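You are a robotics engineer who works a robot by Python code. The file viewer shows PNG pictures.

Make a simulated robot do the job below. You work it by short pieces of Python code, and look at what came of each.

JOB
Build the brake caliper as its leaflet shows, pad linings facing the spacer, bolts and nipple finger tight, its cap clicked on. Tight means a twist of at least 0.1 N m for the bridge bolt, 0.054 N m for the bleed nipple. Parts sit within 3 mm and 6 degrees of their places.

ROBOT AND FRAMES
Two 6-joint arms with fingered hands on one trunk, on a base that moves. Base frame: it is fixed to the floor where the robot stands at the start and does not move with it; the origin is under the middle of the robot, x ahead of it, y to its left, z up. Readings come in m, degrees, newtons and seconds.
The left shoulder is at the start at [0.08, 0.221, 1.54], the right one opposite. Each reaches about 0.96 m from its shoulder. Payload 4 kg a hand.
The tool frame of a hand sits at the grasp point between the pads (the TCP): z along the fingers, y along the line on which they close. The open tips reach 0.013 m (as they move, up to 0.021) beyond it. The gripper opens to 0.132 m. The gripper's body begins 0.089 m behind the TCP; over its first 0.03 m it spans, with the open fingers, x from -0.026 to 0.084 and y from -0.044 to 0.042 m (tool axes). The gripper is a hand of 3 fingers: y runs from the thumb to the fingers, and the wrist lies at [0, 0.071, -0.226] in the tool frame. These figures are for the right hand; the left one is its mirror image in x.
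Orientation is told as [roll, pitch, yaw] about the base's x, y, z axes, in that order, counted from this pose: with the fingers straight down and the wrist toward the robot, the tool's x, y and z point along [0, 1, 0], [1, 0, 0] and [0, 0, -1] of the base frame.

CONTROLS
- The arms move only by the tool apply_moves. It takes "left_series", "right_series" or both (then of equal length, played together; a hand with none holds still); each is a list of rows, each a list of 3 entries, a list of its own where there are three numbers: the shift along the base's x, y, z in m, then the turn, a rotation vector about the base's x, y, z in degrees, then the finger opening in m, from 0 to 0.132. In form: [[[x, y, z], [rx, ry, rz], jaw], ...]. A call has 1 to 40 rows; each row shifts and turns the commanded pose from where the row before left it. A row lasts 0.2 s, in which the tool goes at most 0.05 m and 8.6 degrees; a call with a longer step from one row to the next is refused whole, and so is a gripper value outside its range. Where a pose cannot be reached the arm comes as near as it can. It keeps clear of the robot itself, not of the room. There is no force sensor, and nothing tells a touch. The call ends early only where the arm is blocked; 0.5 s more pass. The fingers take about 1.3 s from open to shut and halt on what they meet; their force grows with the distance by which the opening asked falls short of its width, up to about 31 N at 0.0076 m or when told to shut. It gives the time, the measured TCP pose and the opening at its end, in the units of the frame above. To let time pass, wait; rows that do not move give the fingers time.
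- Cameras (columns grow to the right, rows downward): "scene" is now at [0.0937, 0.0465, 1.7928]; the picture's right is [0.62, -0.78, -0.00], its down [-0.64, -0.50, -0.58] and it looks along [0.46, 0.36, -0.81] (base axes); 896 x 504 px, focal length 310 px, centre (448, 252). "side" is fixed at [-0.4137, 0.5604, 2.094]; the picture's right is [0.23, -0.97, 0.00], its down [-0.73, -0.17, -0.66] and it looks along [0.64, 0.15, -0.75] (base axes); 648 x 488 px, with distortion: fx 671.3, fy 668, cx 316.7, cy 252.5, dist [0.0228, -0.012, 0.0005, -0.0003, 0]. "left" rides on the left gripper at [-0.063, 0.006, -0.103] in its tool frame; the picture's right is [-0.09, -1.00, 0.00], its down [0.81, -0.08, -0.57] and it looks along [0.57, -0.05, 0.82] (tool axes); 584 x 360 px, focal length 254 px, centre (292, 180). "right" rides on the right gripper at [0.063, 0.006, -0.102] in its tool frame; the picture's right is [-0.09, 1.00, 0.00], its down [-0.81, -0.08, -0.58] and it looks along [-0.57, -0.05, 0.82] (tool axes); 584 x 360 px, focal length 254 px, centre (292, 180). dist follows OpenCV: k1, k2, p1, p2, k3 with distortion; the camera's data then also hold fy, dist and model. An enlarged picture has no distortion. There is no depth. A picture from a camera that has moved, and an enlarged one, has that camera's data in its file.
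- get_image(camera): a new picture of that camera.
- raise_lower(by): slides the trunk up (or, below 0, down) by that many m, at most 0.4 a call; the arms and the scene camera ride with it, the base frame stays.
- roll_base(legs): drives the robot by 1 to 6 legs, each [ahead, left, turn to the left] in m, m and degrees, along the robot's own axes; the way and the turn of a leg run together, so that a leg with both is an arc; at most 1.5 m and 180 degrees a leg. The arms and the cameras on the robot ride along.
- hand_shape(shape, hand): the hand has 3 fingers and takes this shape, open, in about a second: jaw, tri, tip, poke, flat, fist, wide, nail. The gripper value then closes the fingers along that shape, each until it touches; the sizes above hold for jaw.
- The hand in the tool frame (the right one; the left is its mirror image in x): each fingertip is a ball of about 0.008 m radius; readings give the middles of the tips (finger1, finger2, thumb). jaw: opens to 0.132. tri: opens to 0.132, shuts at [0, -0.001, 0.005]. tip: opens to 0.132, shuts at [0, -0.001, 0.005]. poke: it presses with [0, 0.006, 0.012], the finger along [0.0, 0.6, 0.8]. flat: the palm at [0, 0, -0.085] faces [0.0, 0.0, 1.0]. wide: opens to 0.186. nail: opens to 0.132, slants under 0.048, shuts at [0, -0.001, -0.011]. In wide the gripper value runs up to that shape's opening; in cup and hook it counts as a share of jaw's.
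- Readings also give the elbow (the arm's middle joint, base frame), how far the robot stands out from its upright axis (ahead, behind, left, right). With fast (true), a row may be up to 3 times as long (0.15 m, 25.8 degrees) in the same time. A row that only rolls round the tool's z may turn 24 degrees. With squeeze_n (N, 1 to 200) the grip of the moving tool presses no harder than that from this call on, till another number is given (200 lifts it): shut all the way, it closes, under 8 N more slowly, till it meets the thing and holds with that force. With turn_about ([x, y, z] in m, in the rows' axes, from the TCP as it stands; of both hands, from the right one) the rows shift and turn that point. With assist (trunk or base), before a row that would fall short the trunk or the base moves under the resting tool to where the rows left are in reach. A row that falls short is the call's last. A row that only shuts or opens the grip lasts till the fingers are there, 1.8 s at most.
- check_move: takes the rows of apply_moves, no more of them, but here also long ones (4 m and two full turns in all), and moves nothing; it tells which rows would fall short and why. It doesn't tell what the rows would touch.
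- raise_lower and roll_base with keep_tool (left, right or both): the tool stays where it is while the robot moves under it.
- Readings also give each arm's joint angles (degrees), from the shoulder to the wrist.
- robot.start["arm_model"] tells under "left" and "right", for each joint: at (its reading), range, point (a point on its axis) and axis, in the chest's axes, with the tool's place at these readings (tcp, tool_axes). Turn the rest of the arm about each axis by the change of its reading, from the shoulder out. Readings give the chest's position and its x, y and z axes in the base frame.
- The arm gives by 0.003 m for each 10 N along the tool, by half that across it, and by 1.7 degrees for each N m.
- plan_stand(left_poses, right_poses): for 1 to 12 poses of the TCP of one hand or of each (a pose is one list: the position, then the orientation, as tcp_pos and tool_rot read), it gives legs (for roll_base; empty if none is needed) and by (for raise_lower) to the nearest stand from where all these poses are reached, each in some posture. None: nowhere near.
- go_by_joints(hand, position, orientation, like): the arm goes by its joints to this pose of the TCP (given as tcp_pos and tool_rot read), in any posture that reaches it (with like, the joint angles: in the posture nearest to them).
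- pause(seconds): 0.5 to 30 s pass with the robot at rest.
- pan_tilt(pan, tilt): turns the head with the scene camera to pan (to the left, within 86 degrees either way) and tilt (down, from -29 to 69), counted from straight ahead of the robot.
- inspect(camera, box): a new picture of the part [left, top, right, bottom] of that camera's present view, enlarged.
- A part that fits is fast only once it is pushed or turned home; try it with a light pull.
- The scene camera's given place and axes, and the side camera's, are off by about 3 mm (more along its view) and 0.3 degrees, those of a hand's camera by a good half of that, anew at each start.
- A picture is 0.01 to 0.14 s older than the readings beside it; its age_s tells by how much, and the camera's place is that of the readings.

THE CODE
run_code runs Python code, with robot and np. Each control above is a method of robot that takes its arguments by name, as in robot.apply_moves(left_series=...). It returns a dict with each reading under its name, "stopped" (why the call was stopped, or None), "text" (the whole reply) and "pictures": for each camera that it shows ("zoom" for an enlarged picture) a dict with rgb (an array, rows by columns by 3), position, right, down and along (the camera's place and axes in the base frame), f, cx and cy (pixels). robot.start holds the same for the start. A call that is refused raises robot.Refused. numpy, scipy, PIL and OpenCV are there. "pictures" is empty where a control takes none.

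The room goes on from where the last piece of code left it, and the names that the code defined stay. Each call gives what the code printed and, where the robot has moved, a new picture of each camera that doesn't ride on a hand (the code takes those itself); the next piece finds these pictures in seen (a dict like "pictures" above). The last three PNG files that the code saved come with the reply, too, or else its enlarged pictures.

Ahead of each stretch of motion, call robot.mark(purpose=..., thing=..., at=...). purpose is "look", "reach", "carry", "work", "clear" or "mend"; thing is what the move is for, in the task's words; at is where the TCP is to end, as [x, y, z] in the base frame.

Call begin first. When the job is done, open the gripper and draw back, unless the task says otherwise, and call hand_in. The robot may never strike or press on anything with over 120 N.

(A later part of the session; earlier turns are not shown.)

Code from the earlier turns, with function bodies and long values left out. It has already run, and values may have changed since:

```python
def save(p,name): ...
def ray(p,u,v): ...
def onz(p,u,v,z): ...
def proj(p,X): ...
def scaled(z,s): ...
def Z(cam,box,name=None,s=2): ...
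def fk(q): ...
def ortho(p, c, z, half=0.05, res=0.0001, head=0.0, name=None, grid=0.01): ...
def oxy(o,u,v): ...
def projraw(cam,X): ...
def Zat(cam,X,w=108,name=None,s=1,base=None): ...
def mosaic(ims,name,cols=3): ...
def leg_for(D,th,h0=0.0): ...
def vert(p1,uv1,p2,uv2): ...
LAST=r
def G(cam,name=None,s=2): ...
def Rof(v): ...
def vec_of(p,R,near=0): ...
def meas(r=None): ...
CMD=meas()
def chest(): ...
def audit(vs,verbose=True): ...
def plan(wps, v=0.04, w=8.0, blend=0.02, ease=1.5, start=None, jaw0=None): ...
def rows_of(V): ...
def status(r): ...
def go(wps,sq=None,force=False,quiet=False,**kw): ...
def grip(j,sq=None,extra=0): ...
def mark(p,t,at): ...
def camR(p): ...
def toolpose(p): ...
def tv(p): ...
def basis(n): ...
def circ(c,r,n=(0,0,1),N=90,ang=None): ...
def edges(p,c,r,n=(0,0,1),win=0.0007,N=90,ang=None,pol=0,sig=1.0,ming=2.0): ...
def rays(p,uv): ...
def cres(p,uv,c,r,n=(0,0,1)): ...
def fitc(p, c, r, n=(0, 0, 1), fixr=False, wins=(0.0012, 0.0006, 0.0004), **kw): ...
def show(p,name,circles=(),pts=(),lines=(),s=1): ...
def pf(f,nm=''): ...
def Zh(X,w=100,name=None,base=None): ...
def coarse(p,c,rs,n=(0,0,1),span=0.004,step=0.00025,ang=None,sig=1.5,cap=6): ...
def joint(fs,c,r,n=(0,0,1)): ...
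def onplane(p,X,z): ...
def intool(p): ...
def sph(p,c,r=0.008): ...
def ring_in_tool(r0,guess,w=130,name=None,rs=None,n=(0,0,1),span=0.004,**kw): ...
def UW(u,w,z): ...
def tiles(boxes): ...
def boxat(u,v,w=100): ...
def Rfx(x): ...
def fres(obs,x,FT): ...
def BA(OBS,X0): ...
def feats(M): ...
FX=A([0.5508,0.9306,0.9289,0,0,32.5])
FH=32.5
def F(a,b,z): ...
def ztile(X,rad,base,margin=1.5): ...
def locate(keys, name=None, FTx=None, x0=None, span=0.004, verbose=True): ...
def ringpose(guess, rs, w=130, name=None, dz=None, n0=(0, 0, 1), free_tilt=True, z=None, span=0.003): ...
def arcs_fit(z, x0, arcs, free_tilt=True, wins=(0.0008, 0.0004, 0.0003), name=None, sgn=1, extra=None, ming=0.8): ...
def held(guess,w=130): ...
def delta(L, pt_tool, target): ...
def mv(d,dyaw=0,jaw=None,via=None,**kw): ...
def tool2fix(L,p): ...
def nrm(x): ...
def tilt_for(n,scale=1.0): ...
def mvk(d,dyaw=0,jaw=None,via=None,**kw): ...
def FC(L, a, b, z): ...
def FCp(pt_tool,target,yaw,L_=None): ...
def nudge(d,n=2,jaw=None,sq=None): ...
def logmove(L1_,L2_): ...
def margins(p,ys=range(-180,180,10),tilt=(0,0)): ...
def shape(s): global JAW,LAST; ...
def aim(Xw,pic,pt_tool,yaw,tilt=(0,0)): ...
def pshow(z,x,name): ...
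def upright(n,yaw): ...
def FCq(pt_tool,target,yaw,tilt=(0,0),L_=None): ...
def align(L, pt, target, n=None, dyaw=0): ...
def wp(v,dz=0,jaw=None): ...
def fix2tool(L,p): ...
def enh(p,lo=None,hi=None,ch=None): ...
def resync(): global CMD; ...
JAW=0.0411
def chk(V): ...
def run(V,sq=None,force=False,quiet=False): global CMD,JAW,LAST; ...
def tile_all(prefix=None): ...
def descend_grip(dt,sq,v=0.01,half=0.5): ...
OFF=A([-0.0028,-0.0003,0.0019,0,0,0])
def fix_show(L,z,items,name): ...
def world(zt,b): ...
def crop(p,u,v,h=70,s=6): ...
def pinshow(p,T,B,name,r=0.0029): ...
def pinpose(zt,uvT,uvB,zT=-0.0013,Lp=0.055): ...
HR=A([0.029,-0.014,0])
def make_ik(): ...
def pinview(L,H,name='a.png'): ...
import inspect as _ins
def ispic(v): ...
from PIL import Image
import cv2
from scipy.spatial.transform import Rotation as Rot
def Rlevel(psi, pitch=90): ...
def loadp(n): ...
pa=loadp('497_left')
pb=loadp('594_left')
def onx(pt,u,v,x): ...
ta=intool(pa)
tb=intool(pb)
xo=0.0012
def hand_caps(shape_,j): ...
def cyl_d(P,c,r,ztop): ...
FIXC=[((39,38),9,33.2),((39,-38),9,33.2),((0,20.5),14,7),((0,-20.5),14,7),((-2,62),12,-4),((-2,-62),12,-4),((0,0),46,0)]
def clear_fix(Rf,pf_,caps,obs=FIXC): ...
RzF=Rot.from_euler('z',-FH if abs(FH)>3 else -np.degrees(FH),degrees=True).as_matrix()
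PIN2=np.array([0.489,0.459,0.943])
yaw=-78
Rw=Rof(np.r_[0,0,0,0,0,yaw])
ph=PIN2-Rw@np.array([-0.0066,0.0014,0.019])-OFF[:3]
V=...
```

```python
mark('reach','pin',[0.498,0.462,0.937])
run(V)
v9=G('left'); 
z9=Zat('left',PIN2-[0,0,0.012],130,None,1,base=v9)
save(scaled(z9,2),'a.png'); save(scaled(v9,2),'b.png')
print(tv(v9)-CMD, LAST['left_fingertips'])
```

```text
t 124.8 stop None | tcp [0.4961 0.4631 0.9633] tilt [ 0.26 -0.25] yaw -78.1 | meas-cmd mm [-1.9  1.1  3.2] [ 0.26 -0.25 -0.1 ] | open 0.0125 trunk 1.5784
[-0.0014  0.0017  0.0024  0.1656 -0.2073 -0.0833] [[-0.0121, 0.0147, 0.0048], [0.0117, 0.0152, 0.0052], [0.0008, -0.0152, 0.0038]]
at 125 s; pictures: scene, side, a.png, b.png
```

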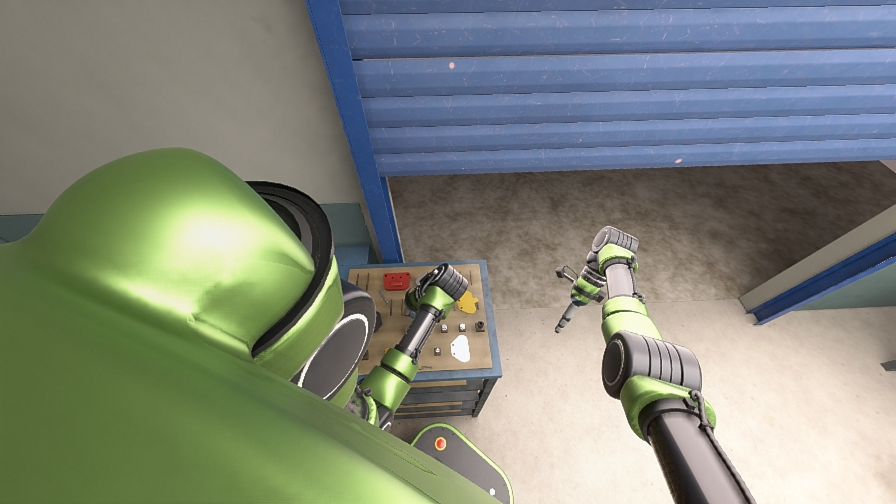

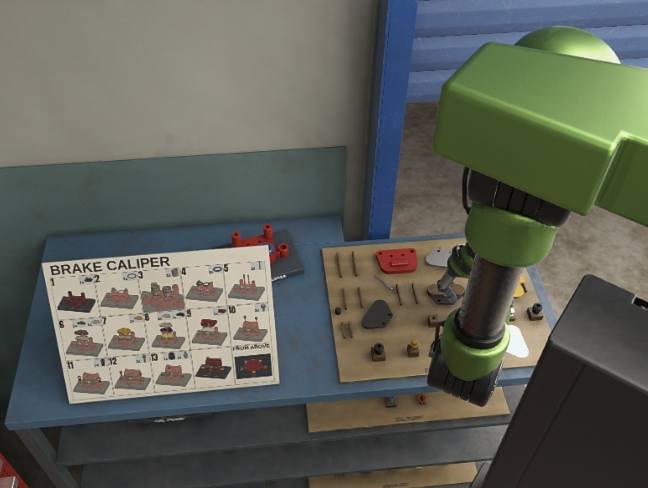

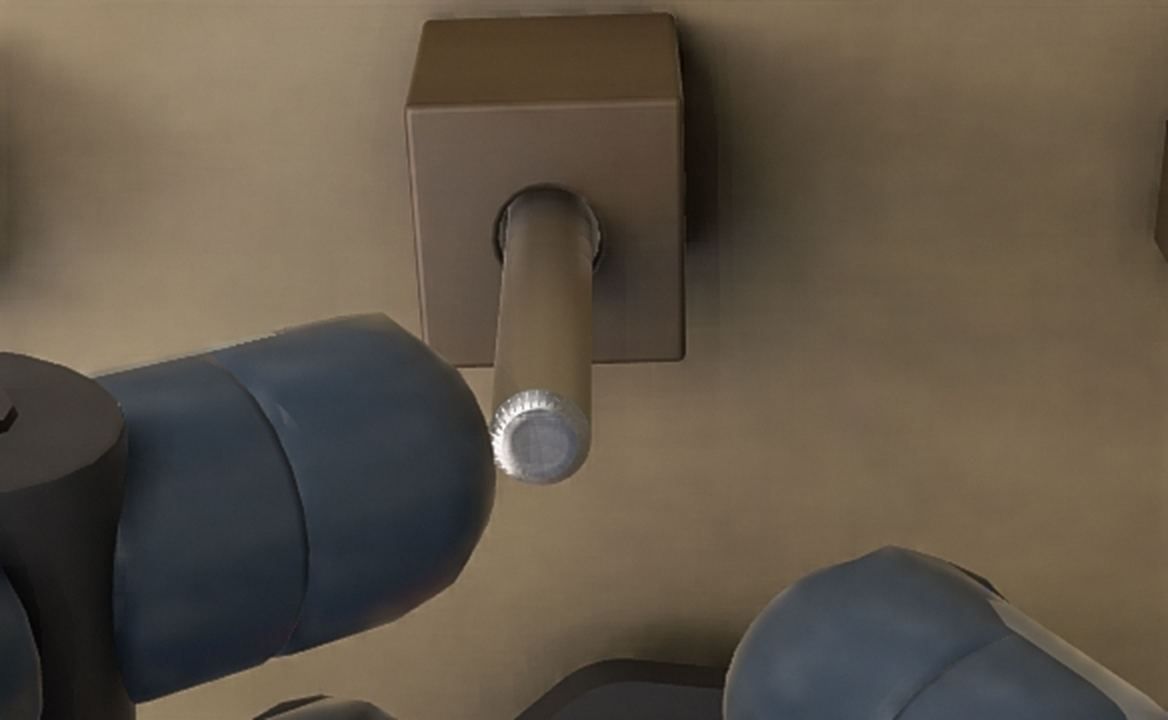

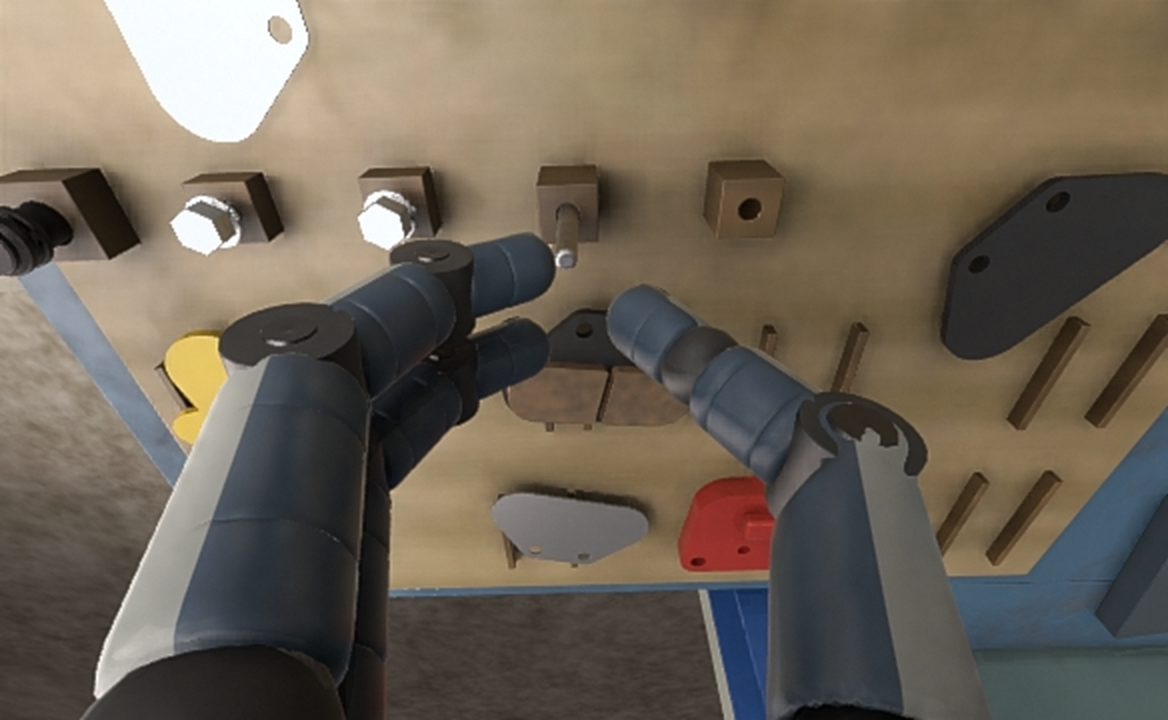

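```python
z9s=scaled(z9,2)
T=onz(z9s,541,444,0.943); H=onz(z9s,549,237,0.9093)
cs=[onz(z9s,*p,0.9093) for p in ((407,107),(681,98),(686,360),(425,368))]
print(T,H,np.mean(cs,0),[round(np.linalg.norm(cs[i]-cs[i-1])*1000,2) for i in range(4)])
print('bottom',onz(z9s,425,20,0.8875),cs[0],onz(z9s,673,13,0.8875),cs[1])
print('dia',np.linalg.norm(onz(z9s,490,437,0.942)-onz(z9s,591,437,0.942)), 'hole',np.linalg.norm(onz(z9s,493,237,0.9093)-onz(z9s,605,237,0.9093)))
pT,RT=toolpose(v9)
print(RT.T@(T-pT)*1000, RT.T@(H-pT)*1000)
# triangulate with earlier hand views of pin 2
for n in ('550_left','559_left','568_left'):
    p=loadp(n); print(n,proj(p,T))
```

```text
[0.4897 0.4569 0.943 ] [0.4895 0.4565 0.9093] [0.4895 0.4566 0.9093] [np.float64(18.52), np.float64(18.42), np.float64(18.53), np.float64(18.77)]
bottom [0.4839 0.4446 0.8875] [0.4838 0.4449 0.9093] [0.4779 0.4623 0.8875] [0.4778 0.4623 0.9093]
dia 0.005848375702507172 hole 0.007782995016331273
[-8.2551  5.3287 19.43  ] [-8.6139  5.7232 53.128 ]
550_left [193.1719 158.7866]
559_left [178.5484 177.1669]
568_left [196.7786 151.1565]
at 125 s; pictures: none, as the robot has not moved
```

```python
d=RT@np.array([-0.0017,0.0039,0.0234])
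print(d)
V=plan([np.r_[CMD[:3]+[d[0],d[1],-0.007],CMD[5],0.013,CMD[3],CMD[4]],np.r_[CMD[:3]+d,CMD[5],0.011,CMD[3],CMD[4]]],v=0.012,blend=0.004)
print(len(V)); run(V)
v10=G('left'); 
z10=Zat('left',PIN2-[0,0,0.008],130,None,1,base=v10); z10s=scaled(z10,2)
save(z10s,'a.png')
print(tv(v10)-CMD, LAST['left_fingertips'])
```

```text
[-0.0008 -0.0041 -0.0234]
4
t 126.7 stop None | tcp [0.4948 0.4597 0.9399] tilt [ 0.14 -0.18] yaw -78.1 | meas-cmd mm [-2.4  1.8  3.2] [ 0.14 -0.18 -0.1 ] | open 0.0112 trunk 1.5784
[-0.0022  0.0009  0.0029  0.2886 -0.1107 -0.1771] [[-0.012, 0.0137, 0.0049], [0.0125, 0.0136, 0.0051], [0.0008, -0.0152, 0.0038]]
at 127 s; pictures: scene, side, a.png
```

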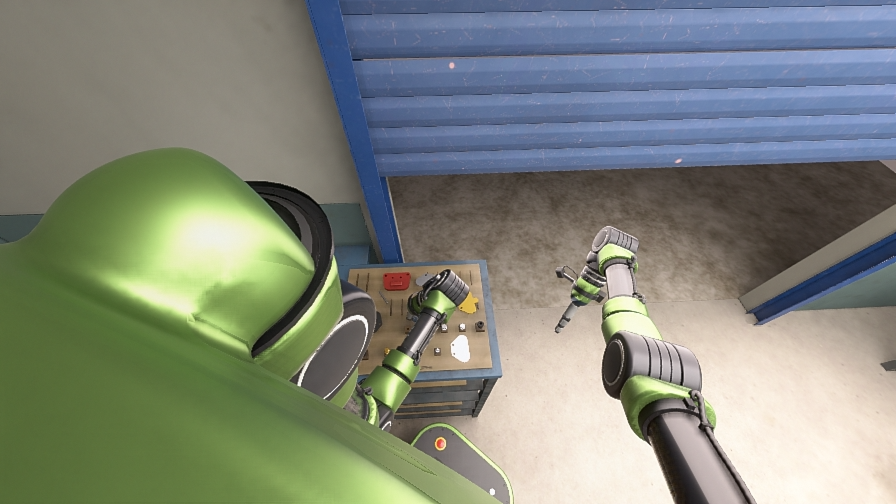

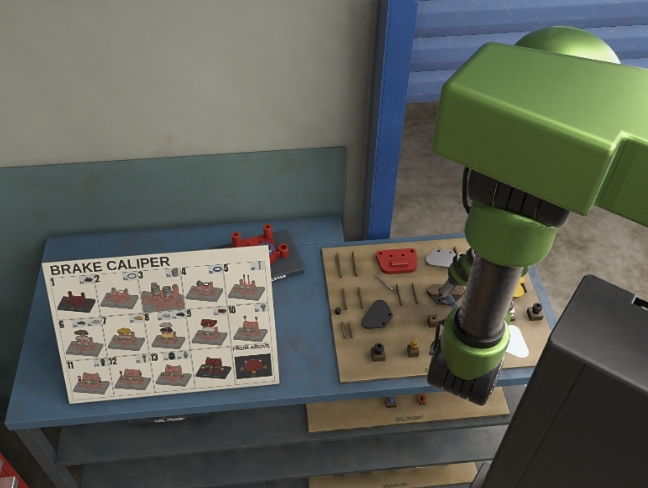

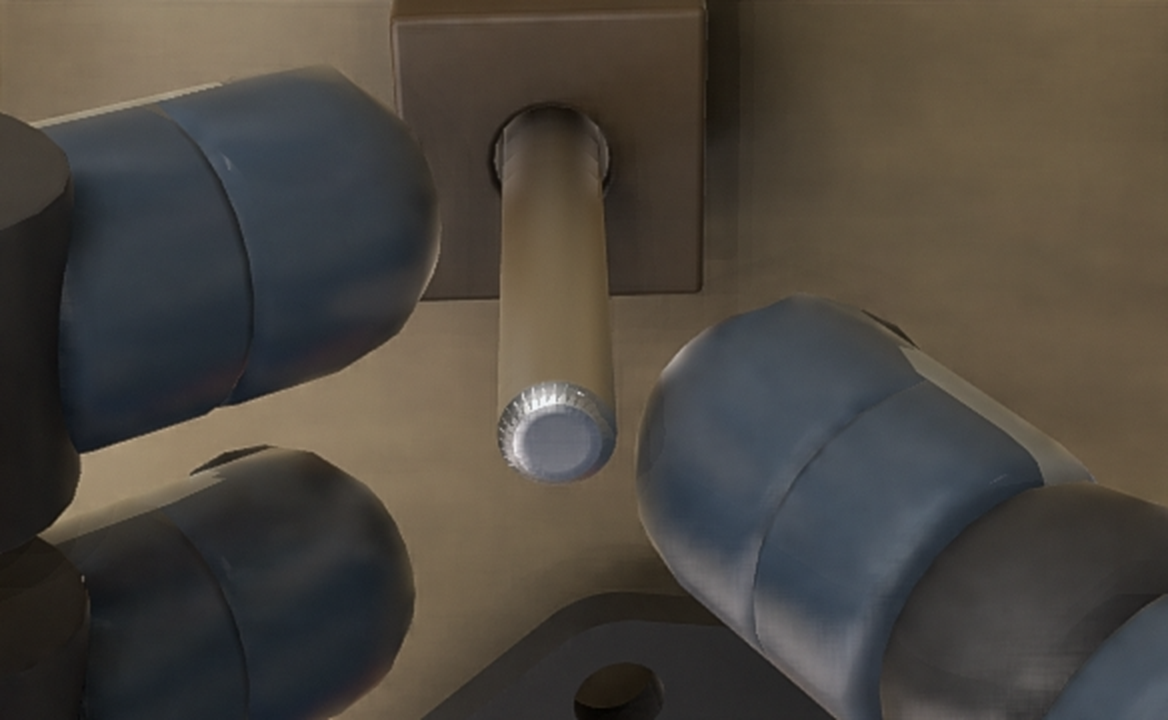

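```python
T=onz(z10s,558,438,0.943); H=onz(z10s,551,160,0.9093)
pT,RT=toolpose(v10)
print(T,H,RT.T@(T-pT)*1000, RT.T@(H-pT)*1000)
print('dia',np.linalg.norm(onz(z10s,498,432,0.942)-onz(z10s,617,432,0.942)))
zt_=intool(z10s)
# silhouettes of the three tips -> sphere centres for a few assumed radii
sil={'f1':[(360,88),(400,124),(425,163),(440,232),(428,280),(402,333),(345,370)],
     'th':[(750,312),(700,338),(664,374),(642,420),(637,470),(648,520),(683,582)],
     'f2':[(315,452),(370,486),(400,535),(414,595),(405,640),(388,677)]}
from scipy.optimize import least_squares
def rdir(p,u,v):
    r=ray(p,u,v); r=np.asarray(r[1] if isinstance(r,tuple) else r); return r/np.linalg.norm(r)
o=np.asarray(zt_['position'])
for k,pts in sil.items():
    D=np.array([rdir(zt_,*p) for p in pts])
    n=np.linalg.lstsq(D,np.ones(len(D)),rcond=None)[0]; ca=1/np.linalg.norm(n); n*=ca; sa=np.sqrt(1-ca*ca)
    print(k,'r8 centre',np.round((o+n*0.008/sa)*1000,1),' at z=6:',np.round((o+n*(0.006-o[2])/n[2])*1000,1),'r there',round(sa*(0.006-o[2])/n[2]*1000,2))
```

```text
[0.4894 0.4576 0.943 ] [0.4893 0.4574 0.9093] [-5.714   0.0463 -3.4035] [-6.0228  0.3648 30.2946]
dia 0.006018847425153355
f1 r8 centre [-11.7  14.8   5.5]  at z=6: [-11.5  14.8   6. ] r there 8.04
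th r8 centre [ -6.2 -11.9  -5.1]  at z=6: [  0.3 -13.9   6. ] r there 8.91
f2 r8 centre [ 5.7 14.7 -2.5]  at z=6: [11.5 15.4  6. ] r there 8.67
at 127 s; pictures: none, as the robot has not moved
```

```python
grip(0.0004,sq=3)
print(LAST['left_fingertips'],LAST['left_opening'])
v11=G('left'); z11=Zat('left',PIN2-[0,0,0.008],130,None,1,base=v11); z11s=scaled(z11,2); save(z11s,'a.png')
```

```text
t 127.8 stop None | tcp [0.495  0.4599 0.9397] tilt [ 0.14 -0.18] yaw -78.1 | meas-cmd mm [-2.2  2.   3. ] [ 0.14 -0.18 -0.1 ] | open 0.0 trunk 1.5784
[[-0.012, 0.0093, 0.0046], [0.0122, 0.0044, 0.0046], [-0.0002, -0.0067, 0.0039]] 0.0
at 128 s; pictures: scene, side, a.png
```

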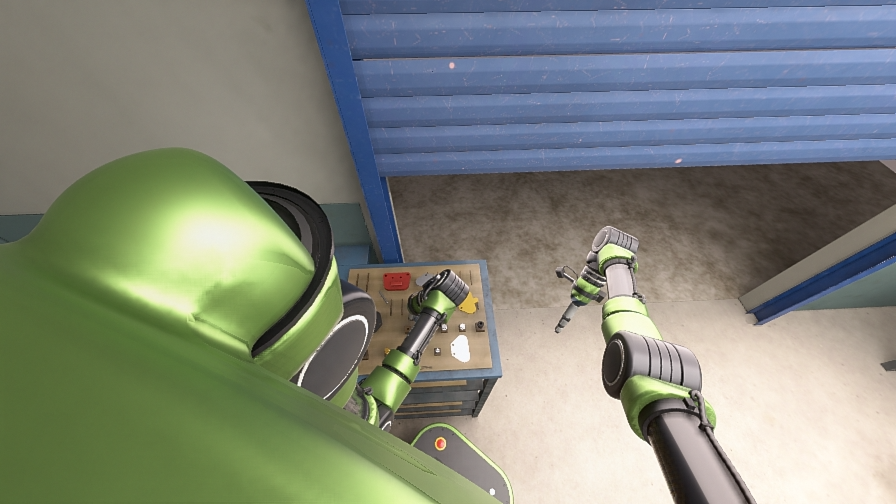

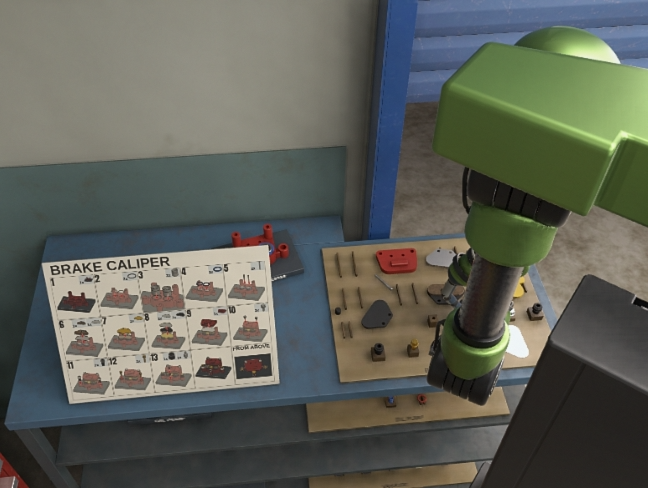

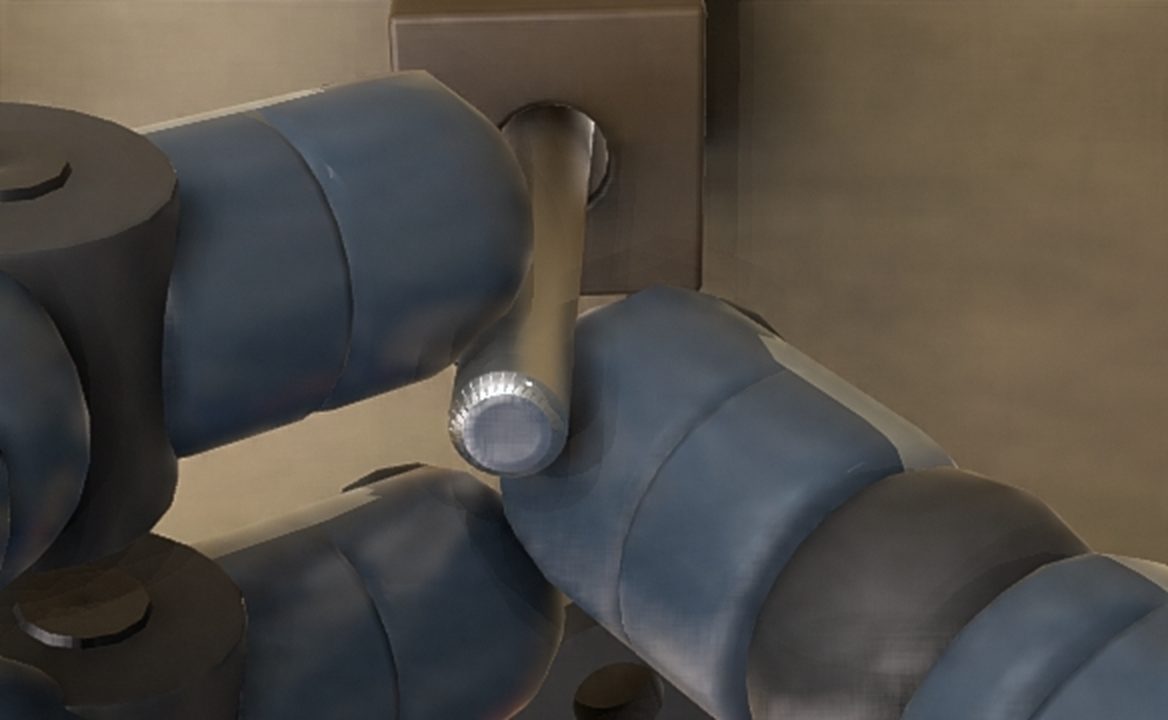

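```python
mark('carry','pin',F(29,-14,45).tolist() if abs(F(29,0,0)[0]-FX[0])<0.1 else F(0.029,-0.014,0.045).tolist())
nudge([0,0,0.012],n=2)
print(LAST['left_fingertips'])
BOXP=[228,88,358,168]
def pinz(): 
    z=Z('left',BOXP,None,1); return z
a1=pinz()
r=robot.pause(seconds=3); print(r['left_fingertips'],r['time'])
a2=pinz()
mosaic([np.clip((scaled(a,1.5)['rgb']/255.)**0.7*255,0,255).astype('uint8') for a in (a1,a2)],'a.png',cols=2)
```

```text
t 128.8 stop None | tcp [0.4952 0.4595 0.952 ] tilt [ 0.16 -0.27] yaw -78.1 | meas-cmd mm [-2.   1.6  3.3] [ 0.16 -0.27 -0.1 ] | open 0.0 trunk 1.5784
[[-0.012, 0.0093, 0.0046], [0.0118, 0.0034, 0.0037], [-0.0002, -0.0067, 0.0039]]
[[-0.012, 0.0093, 0.0046], [0.0118, 0.0034, 0.0037], [-0.0002, -0.0067, 0.0039]] 131.8
at 132 s; pictures: scene, side, a.png
```

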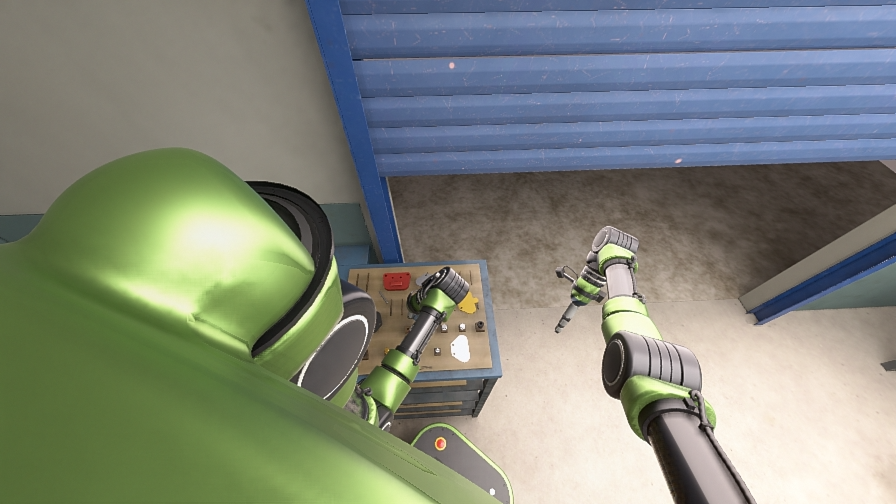

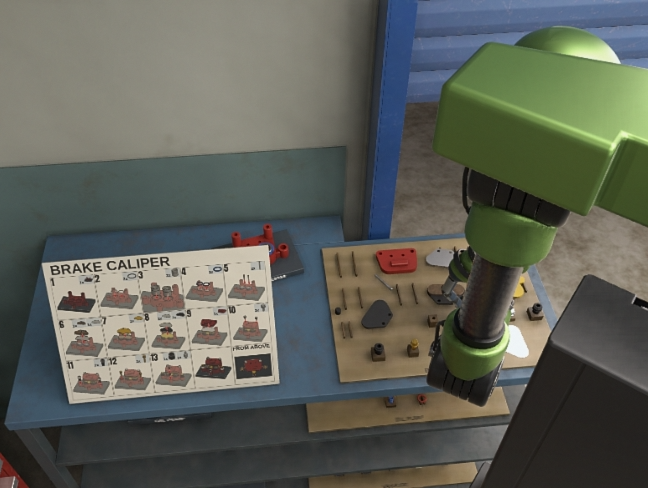

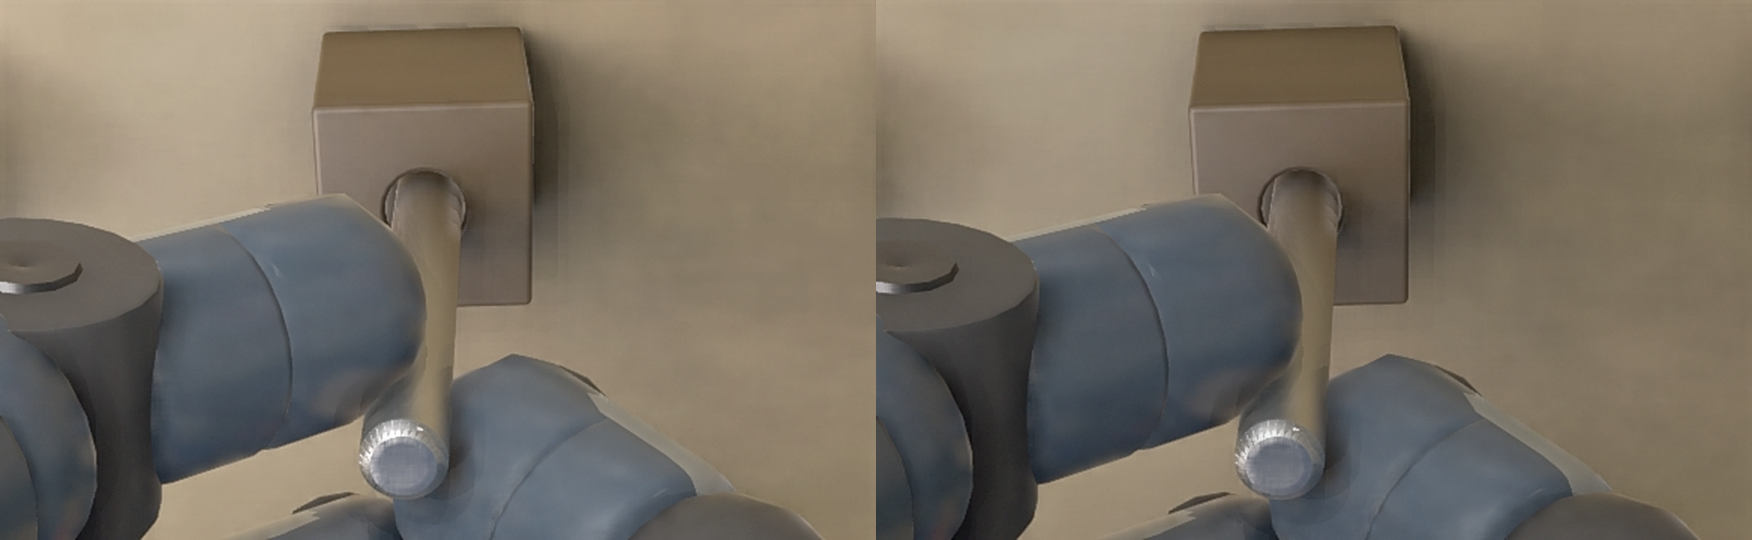

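```python
at_=intool(scaled(a2,1.5))
def ontz(pt,u,v,z):
    r=rdir(pt,u,v); o=np.asarray(pt['position']); return o+r*(z-o[2])/r[2]
Tt=ontz(at_,402,464,-0.0034); Bt=ontz(at_,430,207,0.0426)
n=(Bt-Tt)/np.linalg.norm(Bt-Tt); tipt=Tt+0.055*n
print(Tt*1000,Bt*1000,n,tipt*1000)
print(F(29,-14,0),F(0.029,-0.014,0))
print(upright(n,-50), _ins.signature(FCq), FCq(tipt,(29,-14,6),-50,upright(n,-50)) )
print(FCq(tipt,(0.029,-0.014,0.006),-50,upright(n,-50)) )
print(HR if 'HR' in globals() else None)
```

```text
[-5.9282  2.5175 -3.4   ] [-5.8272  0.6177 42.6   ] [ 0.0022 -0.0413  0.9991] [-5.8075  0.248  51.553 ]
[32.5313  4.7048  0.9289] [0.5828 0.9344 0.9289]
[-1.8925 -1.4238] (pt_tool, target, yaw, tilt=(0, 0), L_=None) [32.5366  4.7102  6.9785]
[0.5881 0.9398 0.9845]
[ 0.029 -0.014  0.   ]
at 132 s; pictures: none, as the robot has not moved
```

```python
tl=upright(n,-50); ph=FCq(tipt,(0.029,-0.014,0.007),-50,tl)
V=plan([(CMD[0],CMD[1],0.98,-78,JAW,0,0),(CMD[0]+0.005,CMD[1]+0.04,0.998,-76,JAW,0,0),(ph[0]-0.012,ph[1]-0.06,1.002,-53,JAW,*tl),(ph[0],ph[1],0.997,-50,JAW,*tl),(*ph,-50,JAW,*tl)],v=0.034,blend=0.015)
print(len(V),audit(V)); print(np.round(V[:, :3],4)[[0,1,2,3,4,-4,-3,-2,-1]])
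run(V)
print(LAST['left_fingertips'])
v12=G('left','b.png'); a3=pinz(); save(scaled(a3,2),'a.png')
```

```text
17 {'joint': (4.66, 1), 'elbow': (35.455, 16), 'leaf': (0.118, 11), 'camleaf': (0.105, 13), 'post': (0.043, 11), 'wall': (0.018, 16)}
[[0.4972 0.458  0.9635]
 [0.4994 0.4756 0.988 ]
 [0.5039 0.5069 0.9979]
 [0.5103 0.5396 0.9984]
 [0.5166 0.5724 0.9988]
 [0.5736 0.8671 1.0019]
 [0.5801 0.8997 1.0003]
 [0.5866 0.9322 0.9969]
 [0.5881 0.9398 0.9855]]
t 135.8 stop None | tcp [0.5843 0.9411 0.9858] tilt [-1.69 -1.41] yaw -50.2 | meas-cmd mm [-3.8  1.3  0.3] [ 0.2   0.02 -0.2 ] | open 0.0 trunk 1.5789
[[-0.012, 0.0093, 0.0046], [0.0118, 0.0034, 0.0037], [-0.0002, -0.0067, 0.0039]]
at 136 s; pictures: scene, side, b.png, a.png
```

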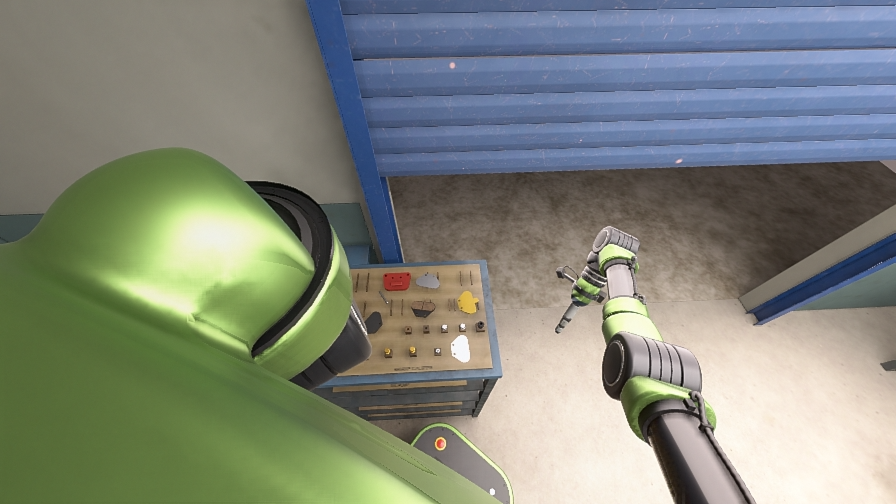

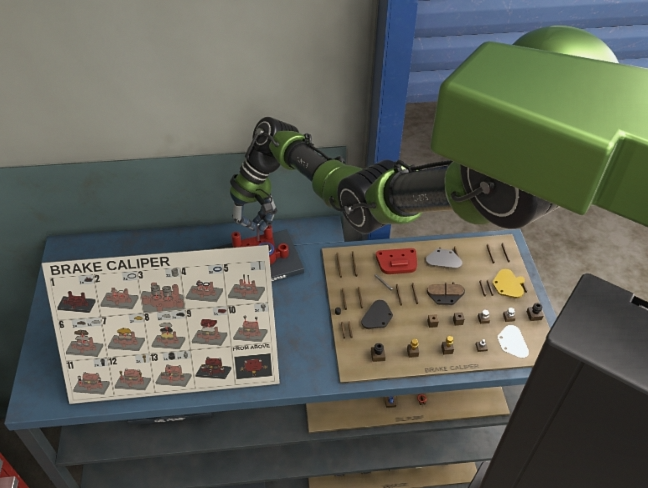

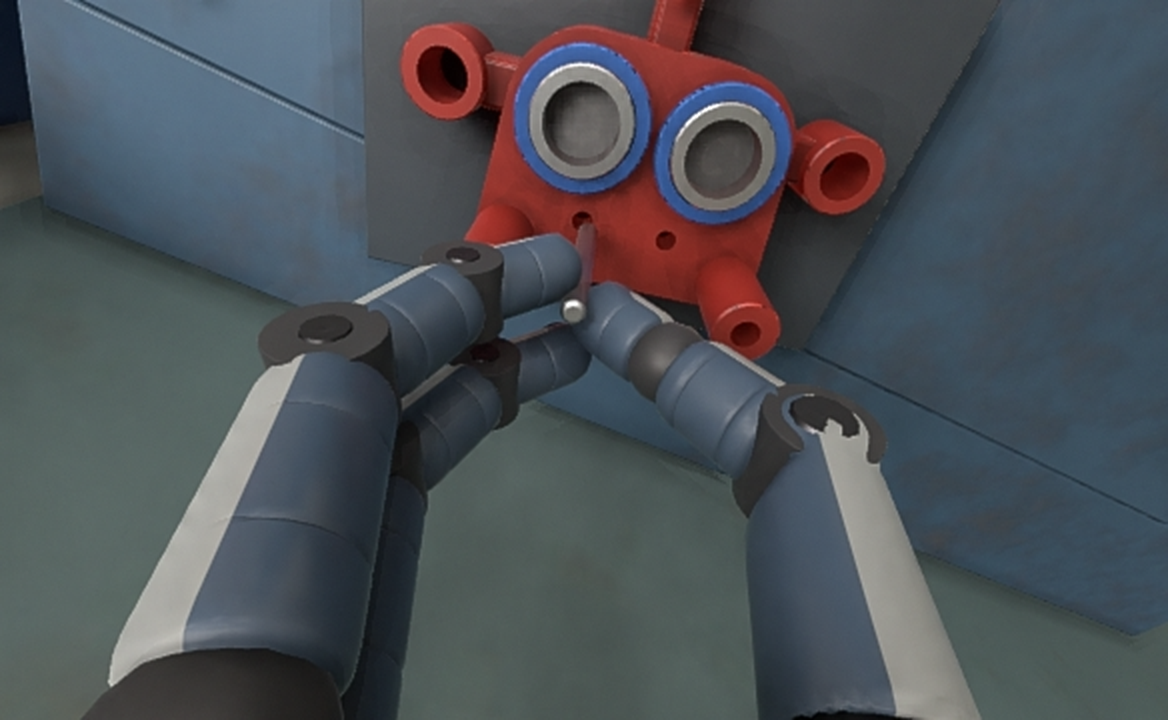

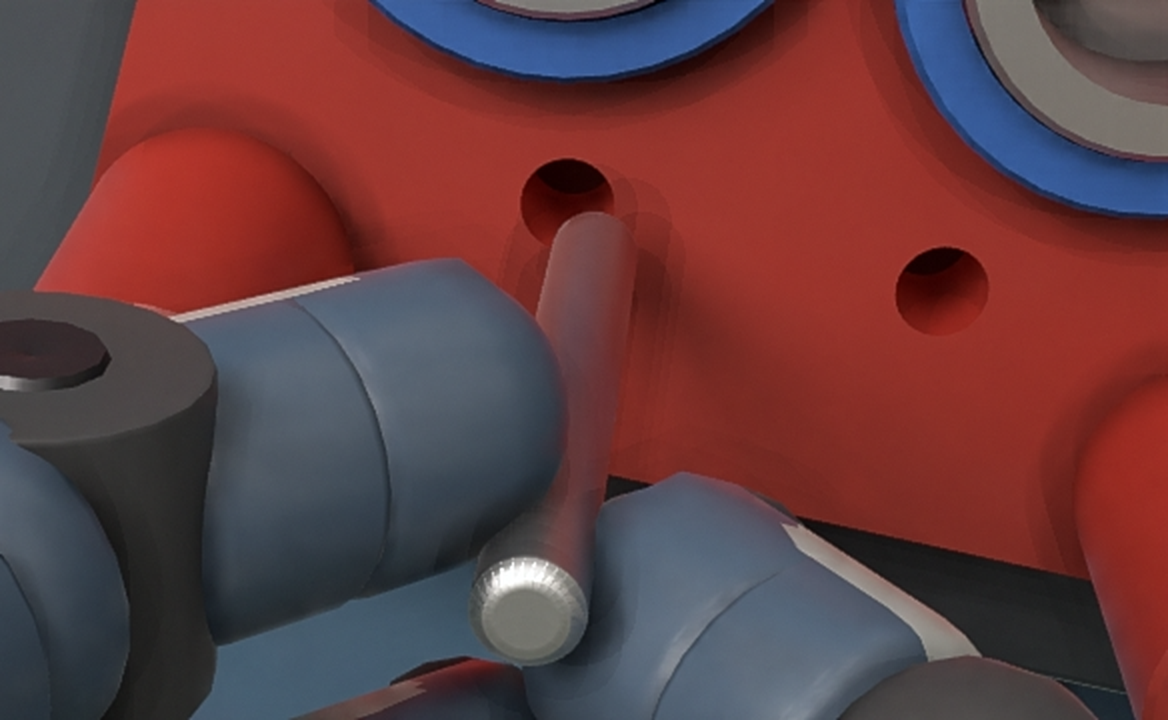

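```python
L=locate(['earL','earR','pinL','postL'],name='b.png')
at_=intool(scaled(a3,2))
Tt=ontz(at_,528,617,-0.0034)
def tip_from(at_,Tt,u,v,Lp=0.054):
    o=np.asarray(at_['position']); r=rdir(at_,u,v); b=r@(o-Tt); s=-b+np.sqrt(b*b-((o-Tt)@(o-Tt)-Lp**2)); return o+s*r
Bt=tip_from(at_,Tt,593,251); n=(Bt-Tt)/np.linalg.norm(Bt-Tt); tipt=Tt+0.055*n
print(Tt*1000,Bt*1000,n)
print('tip in fix',tool2fix(L,tipt)*1000,'top in fix',tool2fix(L,Tt)*1000)
hp=fix2tool(L,np.array([0.029,-0.014,0])); hl=fix2tool(L,np.array([0.029,0.014,0])); print(proj(at_,hp),proj(at_,hl))
def drawc(im,p,c,nv,r,col):
    nv=np.asarray(nv,float); a=np.cross(nv,[0.3,0.5,0.8]); a/=np.linalg.norm(a); b=np.cross(nv,a)
    for t in np.linspace(0,2*np.pi,48,endpoint=False):
        u,v=proj(p,c+r*(a*np.cos(t)+b*np.sin(t))); cv2.circle(im,(int(round(u)),int(round(v))),1,col,-1)
im=np.clip((at_['rgb']/255.)**0.7*255,0,255).astype('uint8').copy()
nf=fix2tool(L,np.array([0,0,1.]))-fix2tool(L,np.zeros(3))
drawc(im,at_,Bt,n,0.003,(0,255,0)); drawc(im,at_,tipt,n,0.002,(255,255,0)); drawc(im,at_,Tt+0.001*n,n,0.003,(0,255,0)); drawc(im,at_,hp,nf,0.00335,(0,255,255)); drawc(im,at_,hl,nf,0.00335,(0,255,255))
Image.fromarray(im).save('a.png')
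```

```text
fix [ 0.5504  0.9311  0.9286 -0.0621 -0.1171 32.4111] 
 tool in fixture mm [ 34.25 -10.18  56.77] [ -2.11  -0.03 -82.7 ] {'earL': (90, 0.012), 'earR': (90, 0.014), 'pinL': (90, 0.028), 'postL': (90, 0.019)}
[-5.9954  2.933  -3.4   ] [-4.6853 -0.8557 50.451 ] [ 0.0243 -0.0702  0.9972]
tip in fix [ 29.5366 -11.7472   5.3403] top in fix [ 28.6787 -13.7217  60.2981]
[567.0508 205.2749] [941.5776 291.9709]
at 136 s; pictures: b.png, a.png
```

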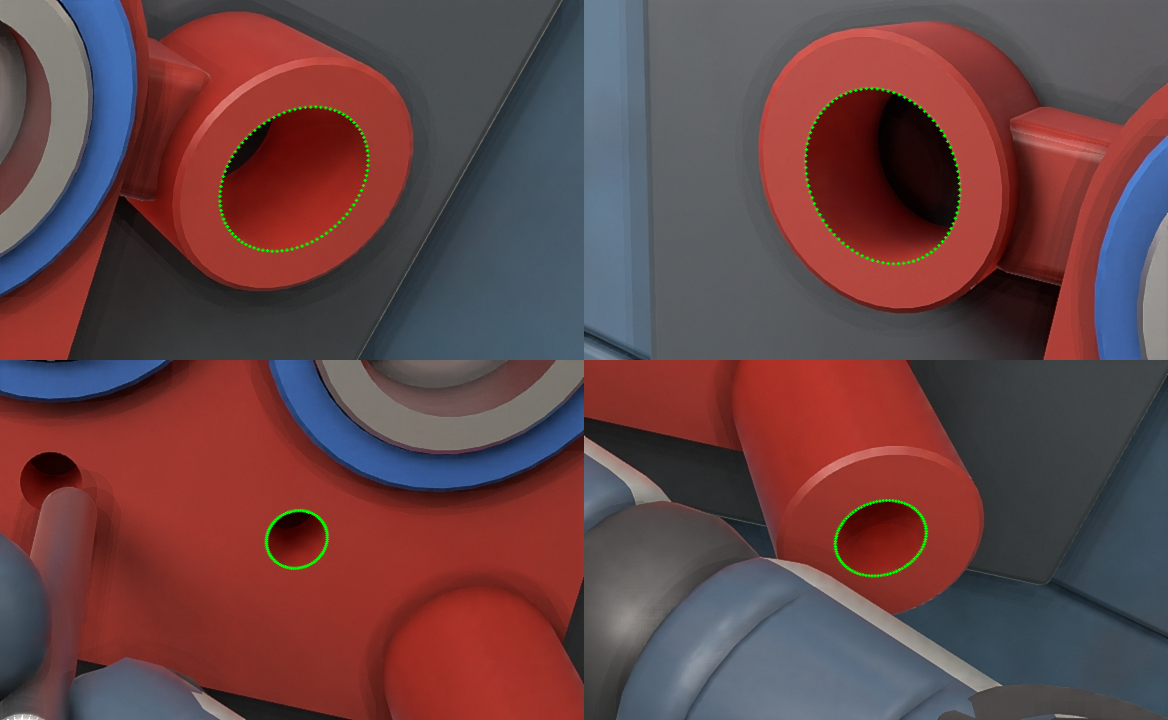

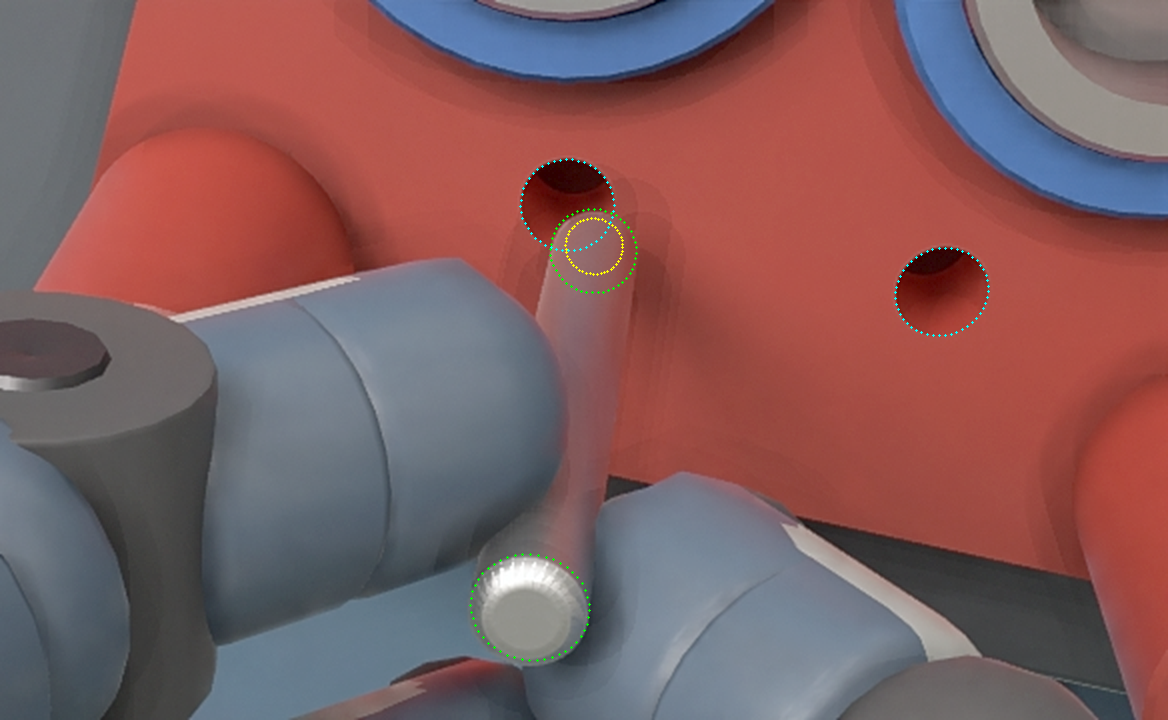

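```python
Bt=tip_from(at_,Tt,593,253); n=(Bt-Tt)/np.linalg.norm(Bt-Tt); tipt=Tt+0.055*n
c=align(L,tipt,np.array([0.029,-0.014,0.0018]),n=n)
print(c-CMD)
V=plan([wp(c)],v=0.004,w=1.5); print(len(V)); run(V)
a4=pinz()
L=locate(['earL','earR','pinL','postL'])
at_=intool(scaled(a4,2))
def pinfig(at_,Tt,Bt,L,name='a.png'):
    n=(Bt-Tt)/np.linalg.norm(Bt-Tt)
    im=np.clip((at_['rgb']/255.)**0.7*255,0,255).astype('uint8').copy()
    nf=fix2tool(L,np.array([0,0,1.]))-fix2tool(L,np.zeros(3))
    drawc(im,at_,Bt,n,0.00295,(0,255,0)); drawc(im,at_,Tt+0.001*n,n,0.00295,(0,255,0))
    for b in (-0.014,0.014): drawc(im,at_,fix2tool(L,np.array([0.029,b,0])),nf,0.00335,(0,255,255))
    Image.fromarray(im).save(name)
pinfig(at_,Tt,Bt,L); print('tip in fix',tool2fix(L,tipt)*1000,'top in fix',tool2fix(L,Tt)*1000)
```

```text
[ 0.0004 -0.0002 -0.0037 -2.3227 -0.2457  0.0248]
3
t 137.4 stop None | tcp [0.5851 0.9395 0.9838] tilt [-3.71 -1.8 ] yaw -50.13 | meas-cmd mm [-3.4 -0.1  2. ] [ 0.5  -0.13 -0.16] | open 0.0 trunk 1.5794
fix [ 0.5509  0.9315  0.9293 -0.0636 -0.1453 32.3337] 
 tool in fixture mm [ 34.51 -10.67  53.32] [ -3.97   0.7  -82.69] {'earL': (90, 0.017), 'earR': (90, 0.014), 'pinL': (90, 0.031), 'postL': (79, 0.019)}
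tip in fix [ 29.278  -13.8687   2.032 ] top in fix [ 28.9784 -14.0919  57.0307]
at 137 s; pictures: scene, side, a.png
```

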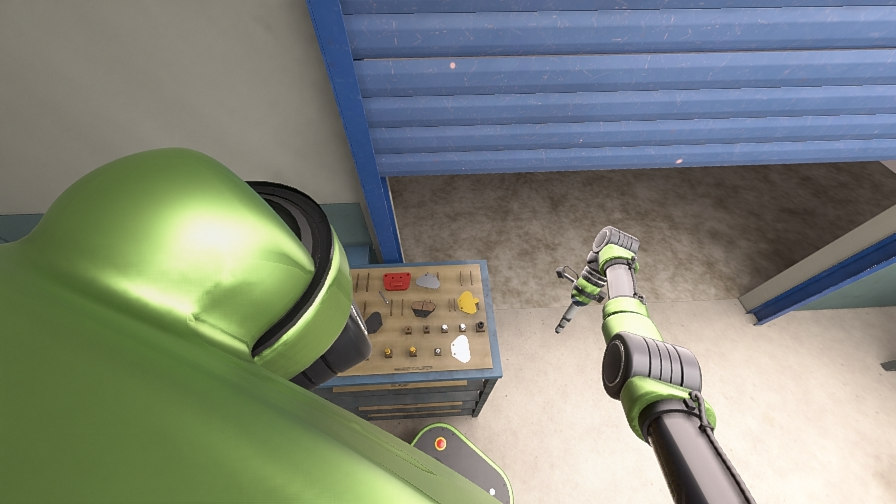

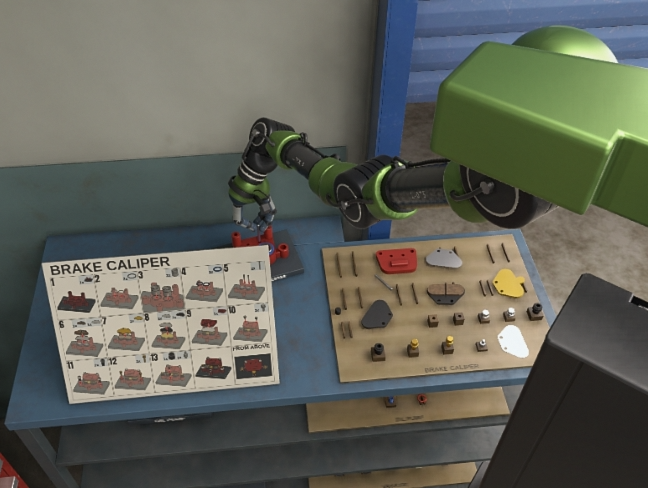

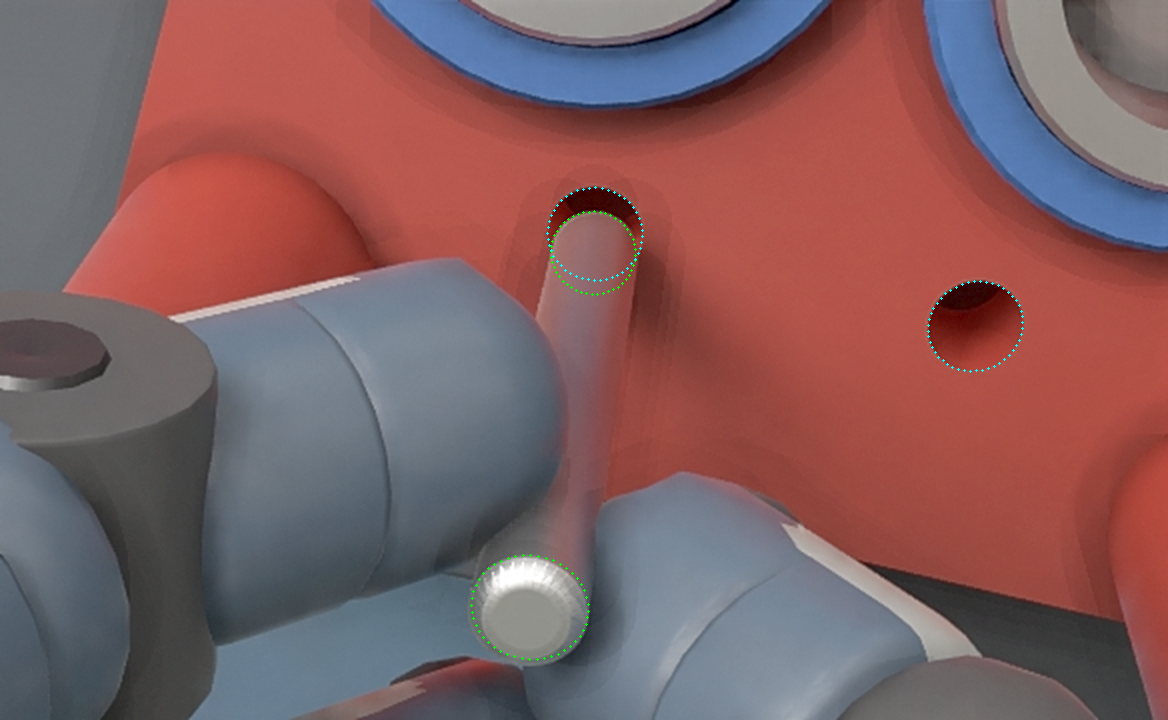

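```python
Rf=np.stack([tool2fix(L,e*0.01)-tool2fix(L,np.zeros(3)) for e in np.eye(3)],1)*100
p0=tool2fix(L,np.array([0.0005,0.0013,0.0015]))*1000
for dz in (6,7,8,9,10,11): print(dz,[np.round(clear_fix(Rf,p0-[0,0,dz],hand_caps('tip',j)),1) for j in (0,8)])
d=delta(L,tipt,np.array([0.029,-0.014,-0.0068])); print(d)
```

```text
6 [array([6.3, 5. , 1. ]), array([3.9, 5. , 1. ])]
7 [array([5.7, 5. , 1. ]), array([3.3, 5. , 1. ])]
8 [array([5.1, 5. , 1. ]), array([2.7, 5. , 1. ])]
9 [array([4.6, 5. , 1. ]), array([2.1, 5. , 1. ])]
10 [array([4., 5., 1.]), array([1.6, 5. , 1. ])]
11 [array([3.4, 5. , 1. ]), array([1., 5., 1.])]
[-0.0001 -0.0003 -0.0088]
at 137 s; pictures: none, as the robot has not moved
```

```python
nudge([-0.0001,-0.0002,-0.0102],n=4)
a5=pinz(); L=locate(['earL','earR','pinL']); at_=intool(scaled(a5,2))
pinfig(at_,Tt,Bt,L); print('tip in fix',tool2fix(L,tipt)*1000,'top in fix',tool2fix(L,Tt)*1000, LAST['left_fingertips'])
```

```text
t 138.5 stop None | tcp [0.5855 0.939  0.9717] tilt [-3.71 -1.79] yaw -50.23 | meas-cmd mm [-2.9 -0.4  0.1] [ 0.5  -0.12 -0.26] | open 0.0 trunk 1.5794
fix [ 0.5509  0.931   0.9292 -0.0625 -0.2172 32.4933] 
 tool in fixture mm [ 34.14 -11.79  43.5 ] [ -3.95   0.72 -82.69] {'earL': (90, 0.012), 'earR': (90, 0.014), 'pinL': (90, 0.033)}
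tip in fix [ 28.9005 -14.9705  -7.7892] top in fix [ 28.615  -15.2148  47.2095] [[-0.012, 0.0093, 0.0046], [0.0118, 0.0034, 0.0037], [-0.0002, -0.0067, 0.0039]]
at 138 s; pictures: scene, side, a.png
```

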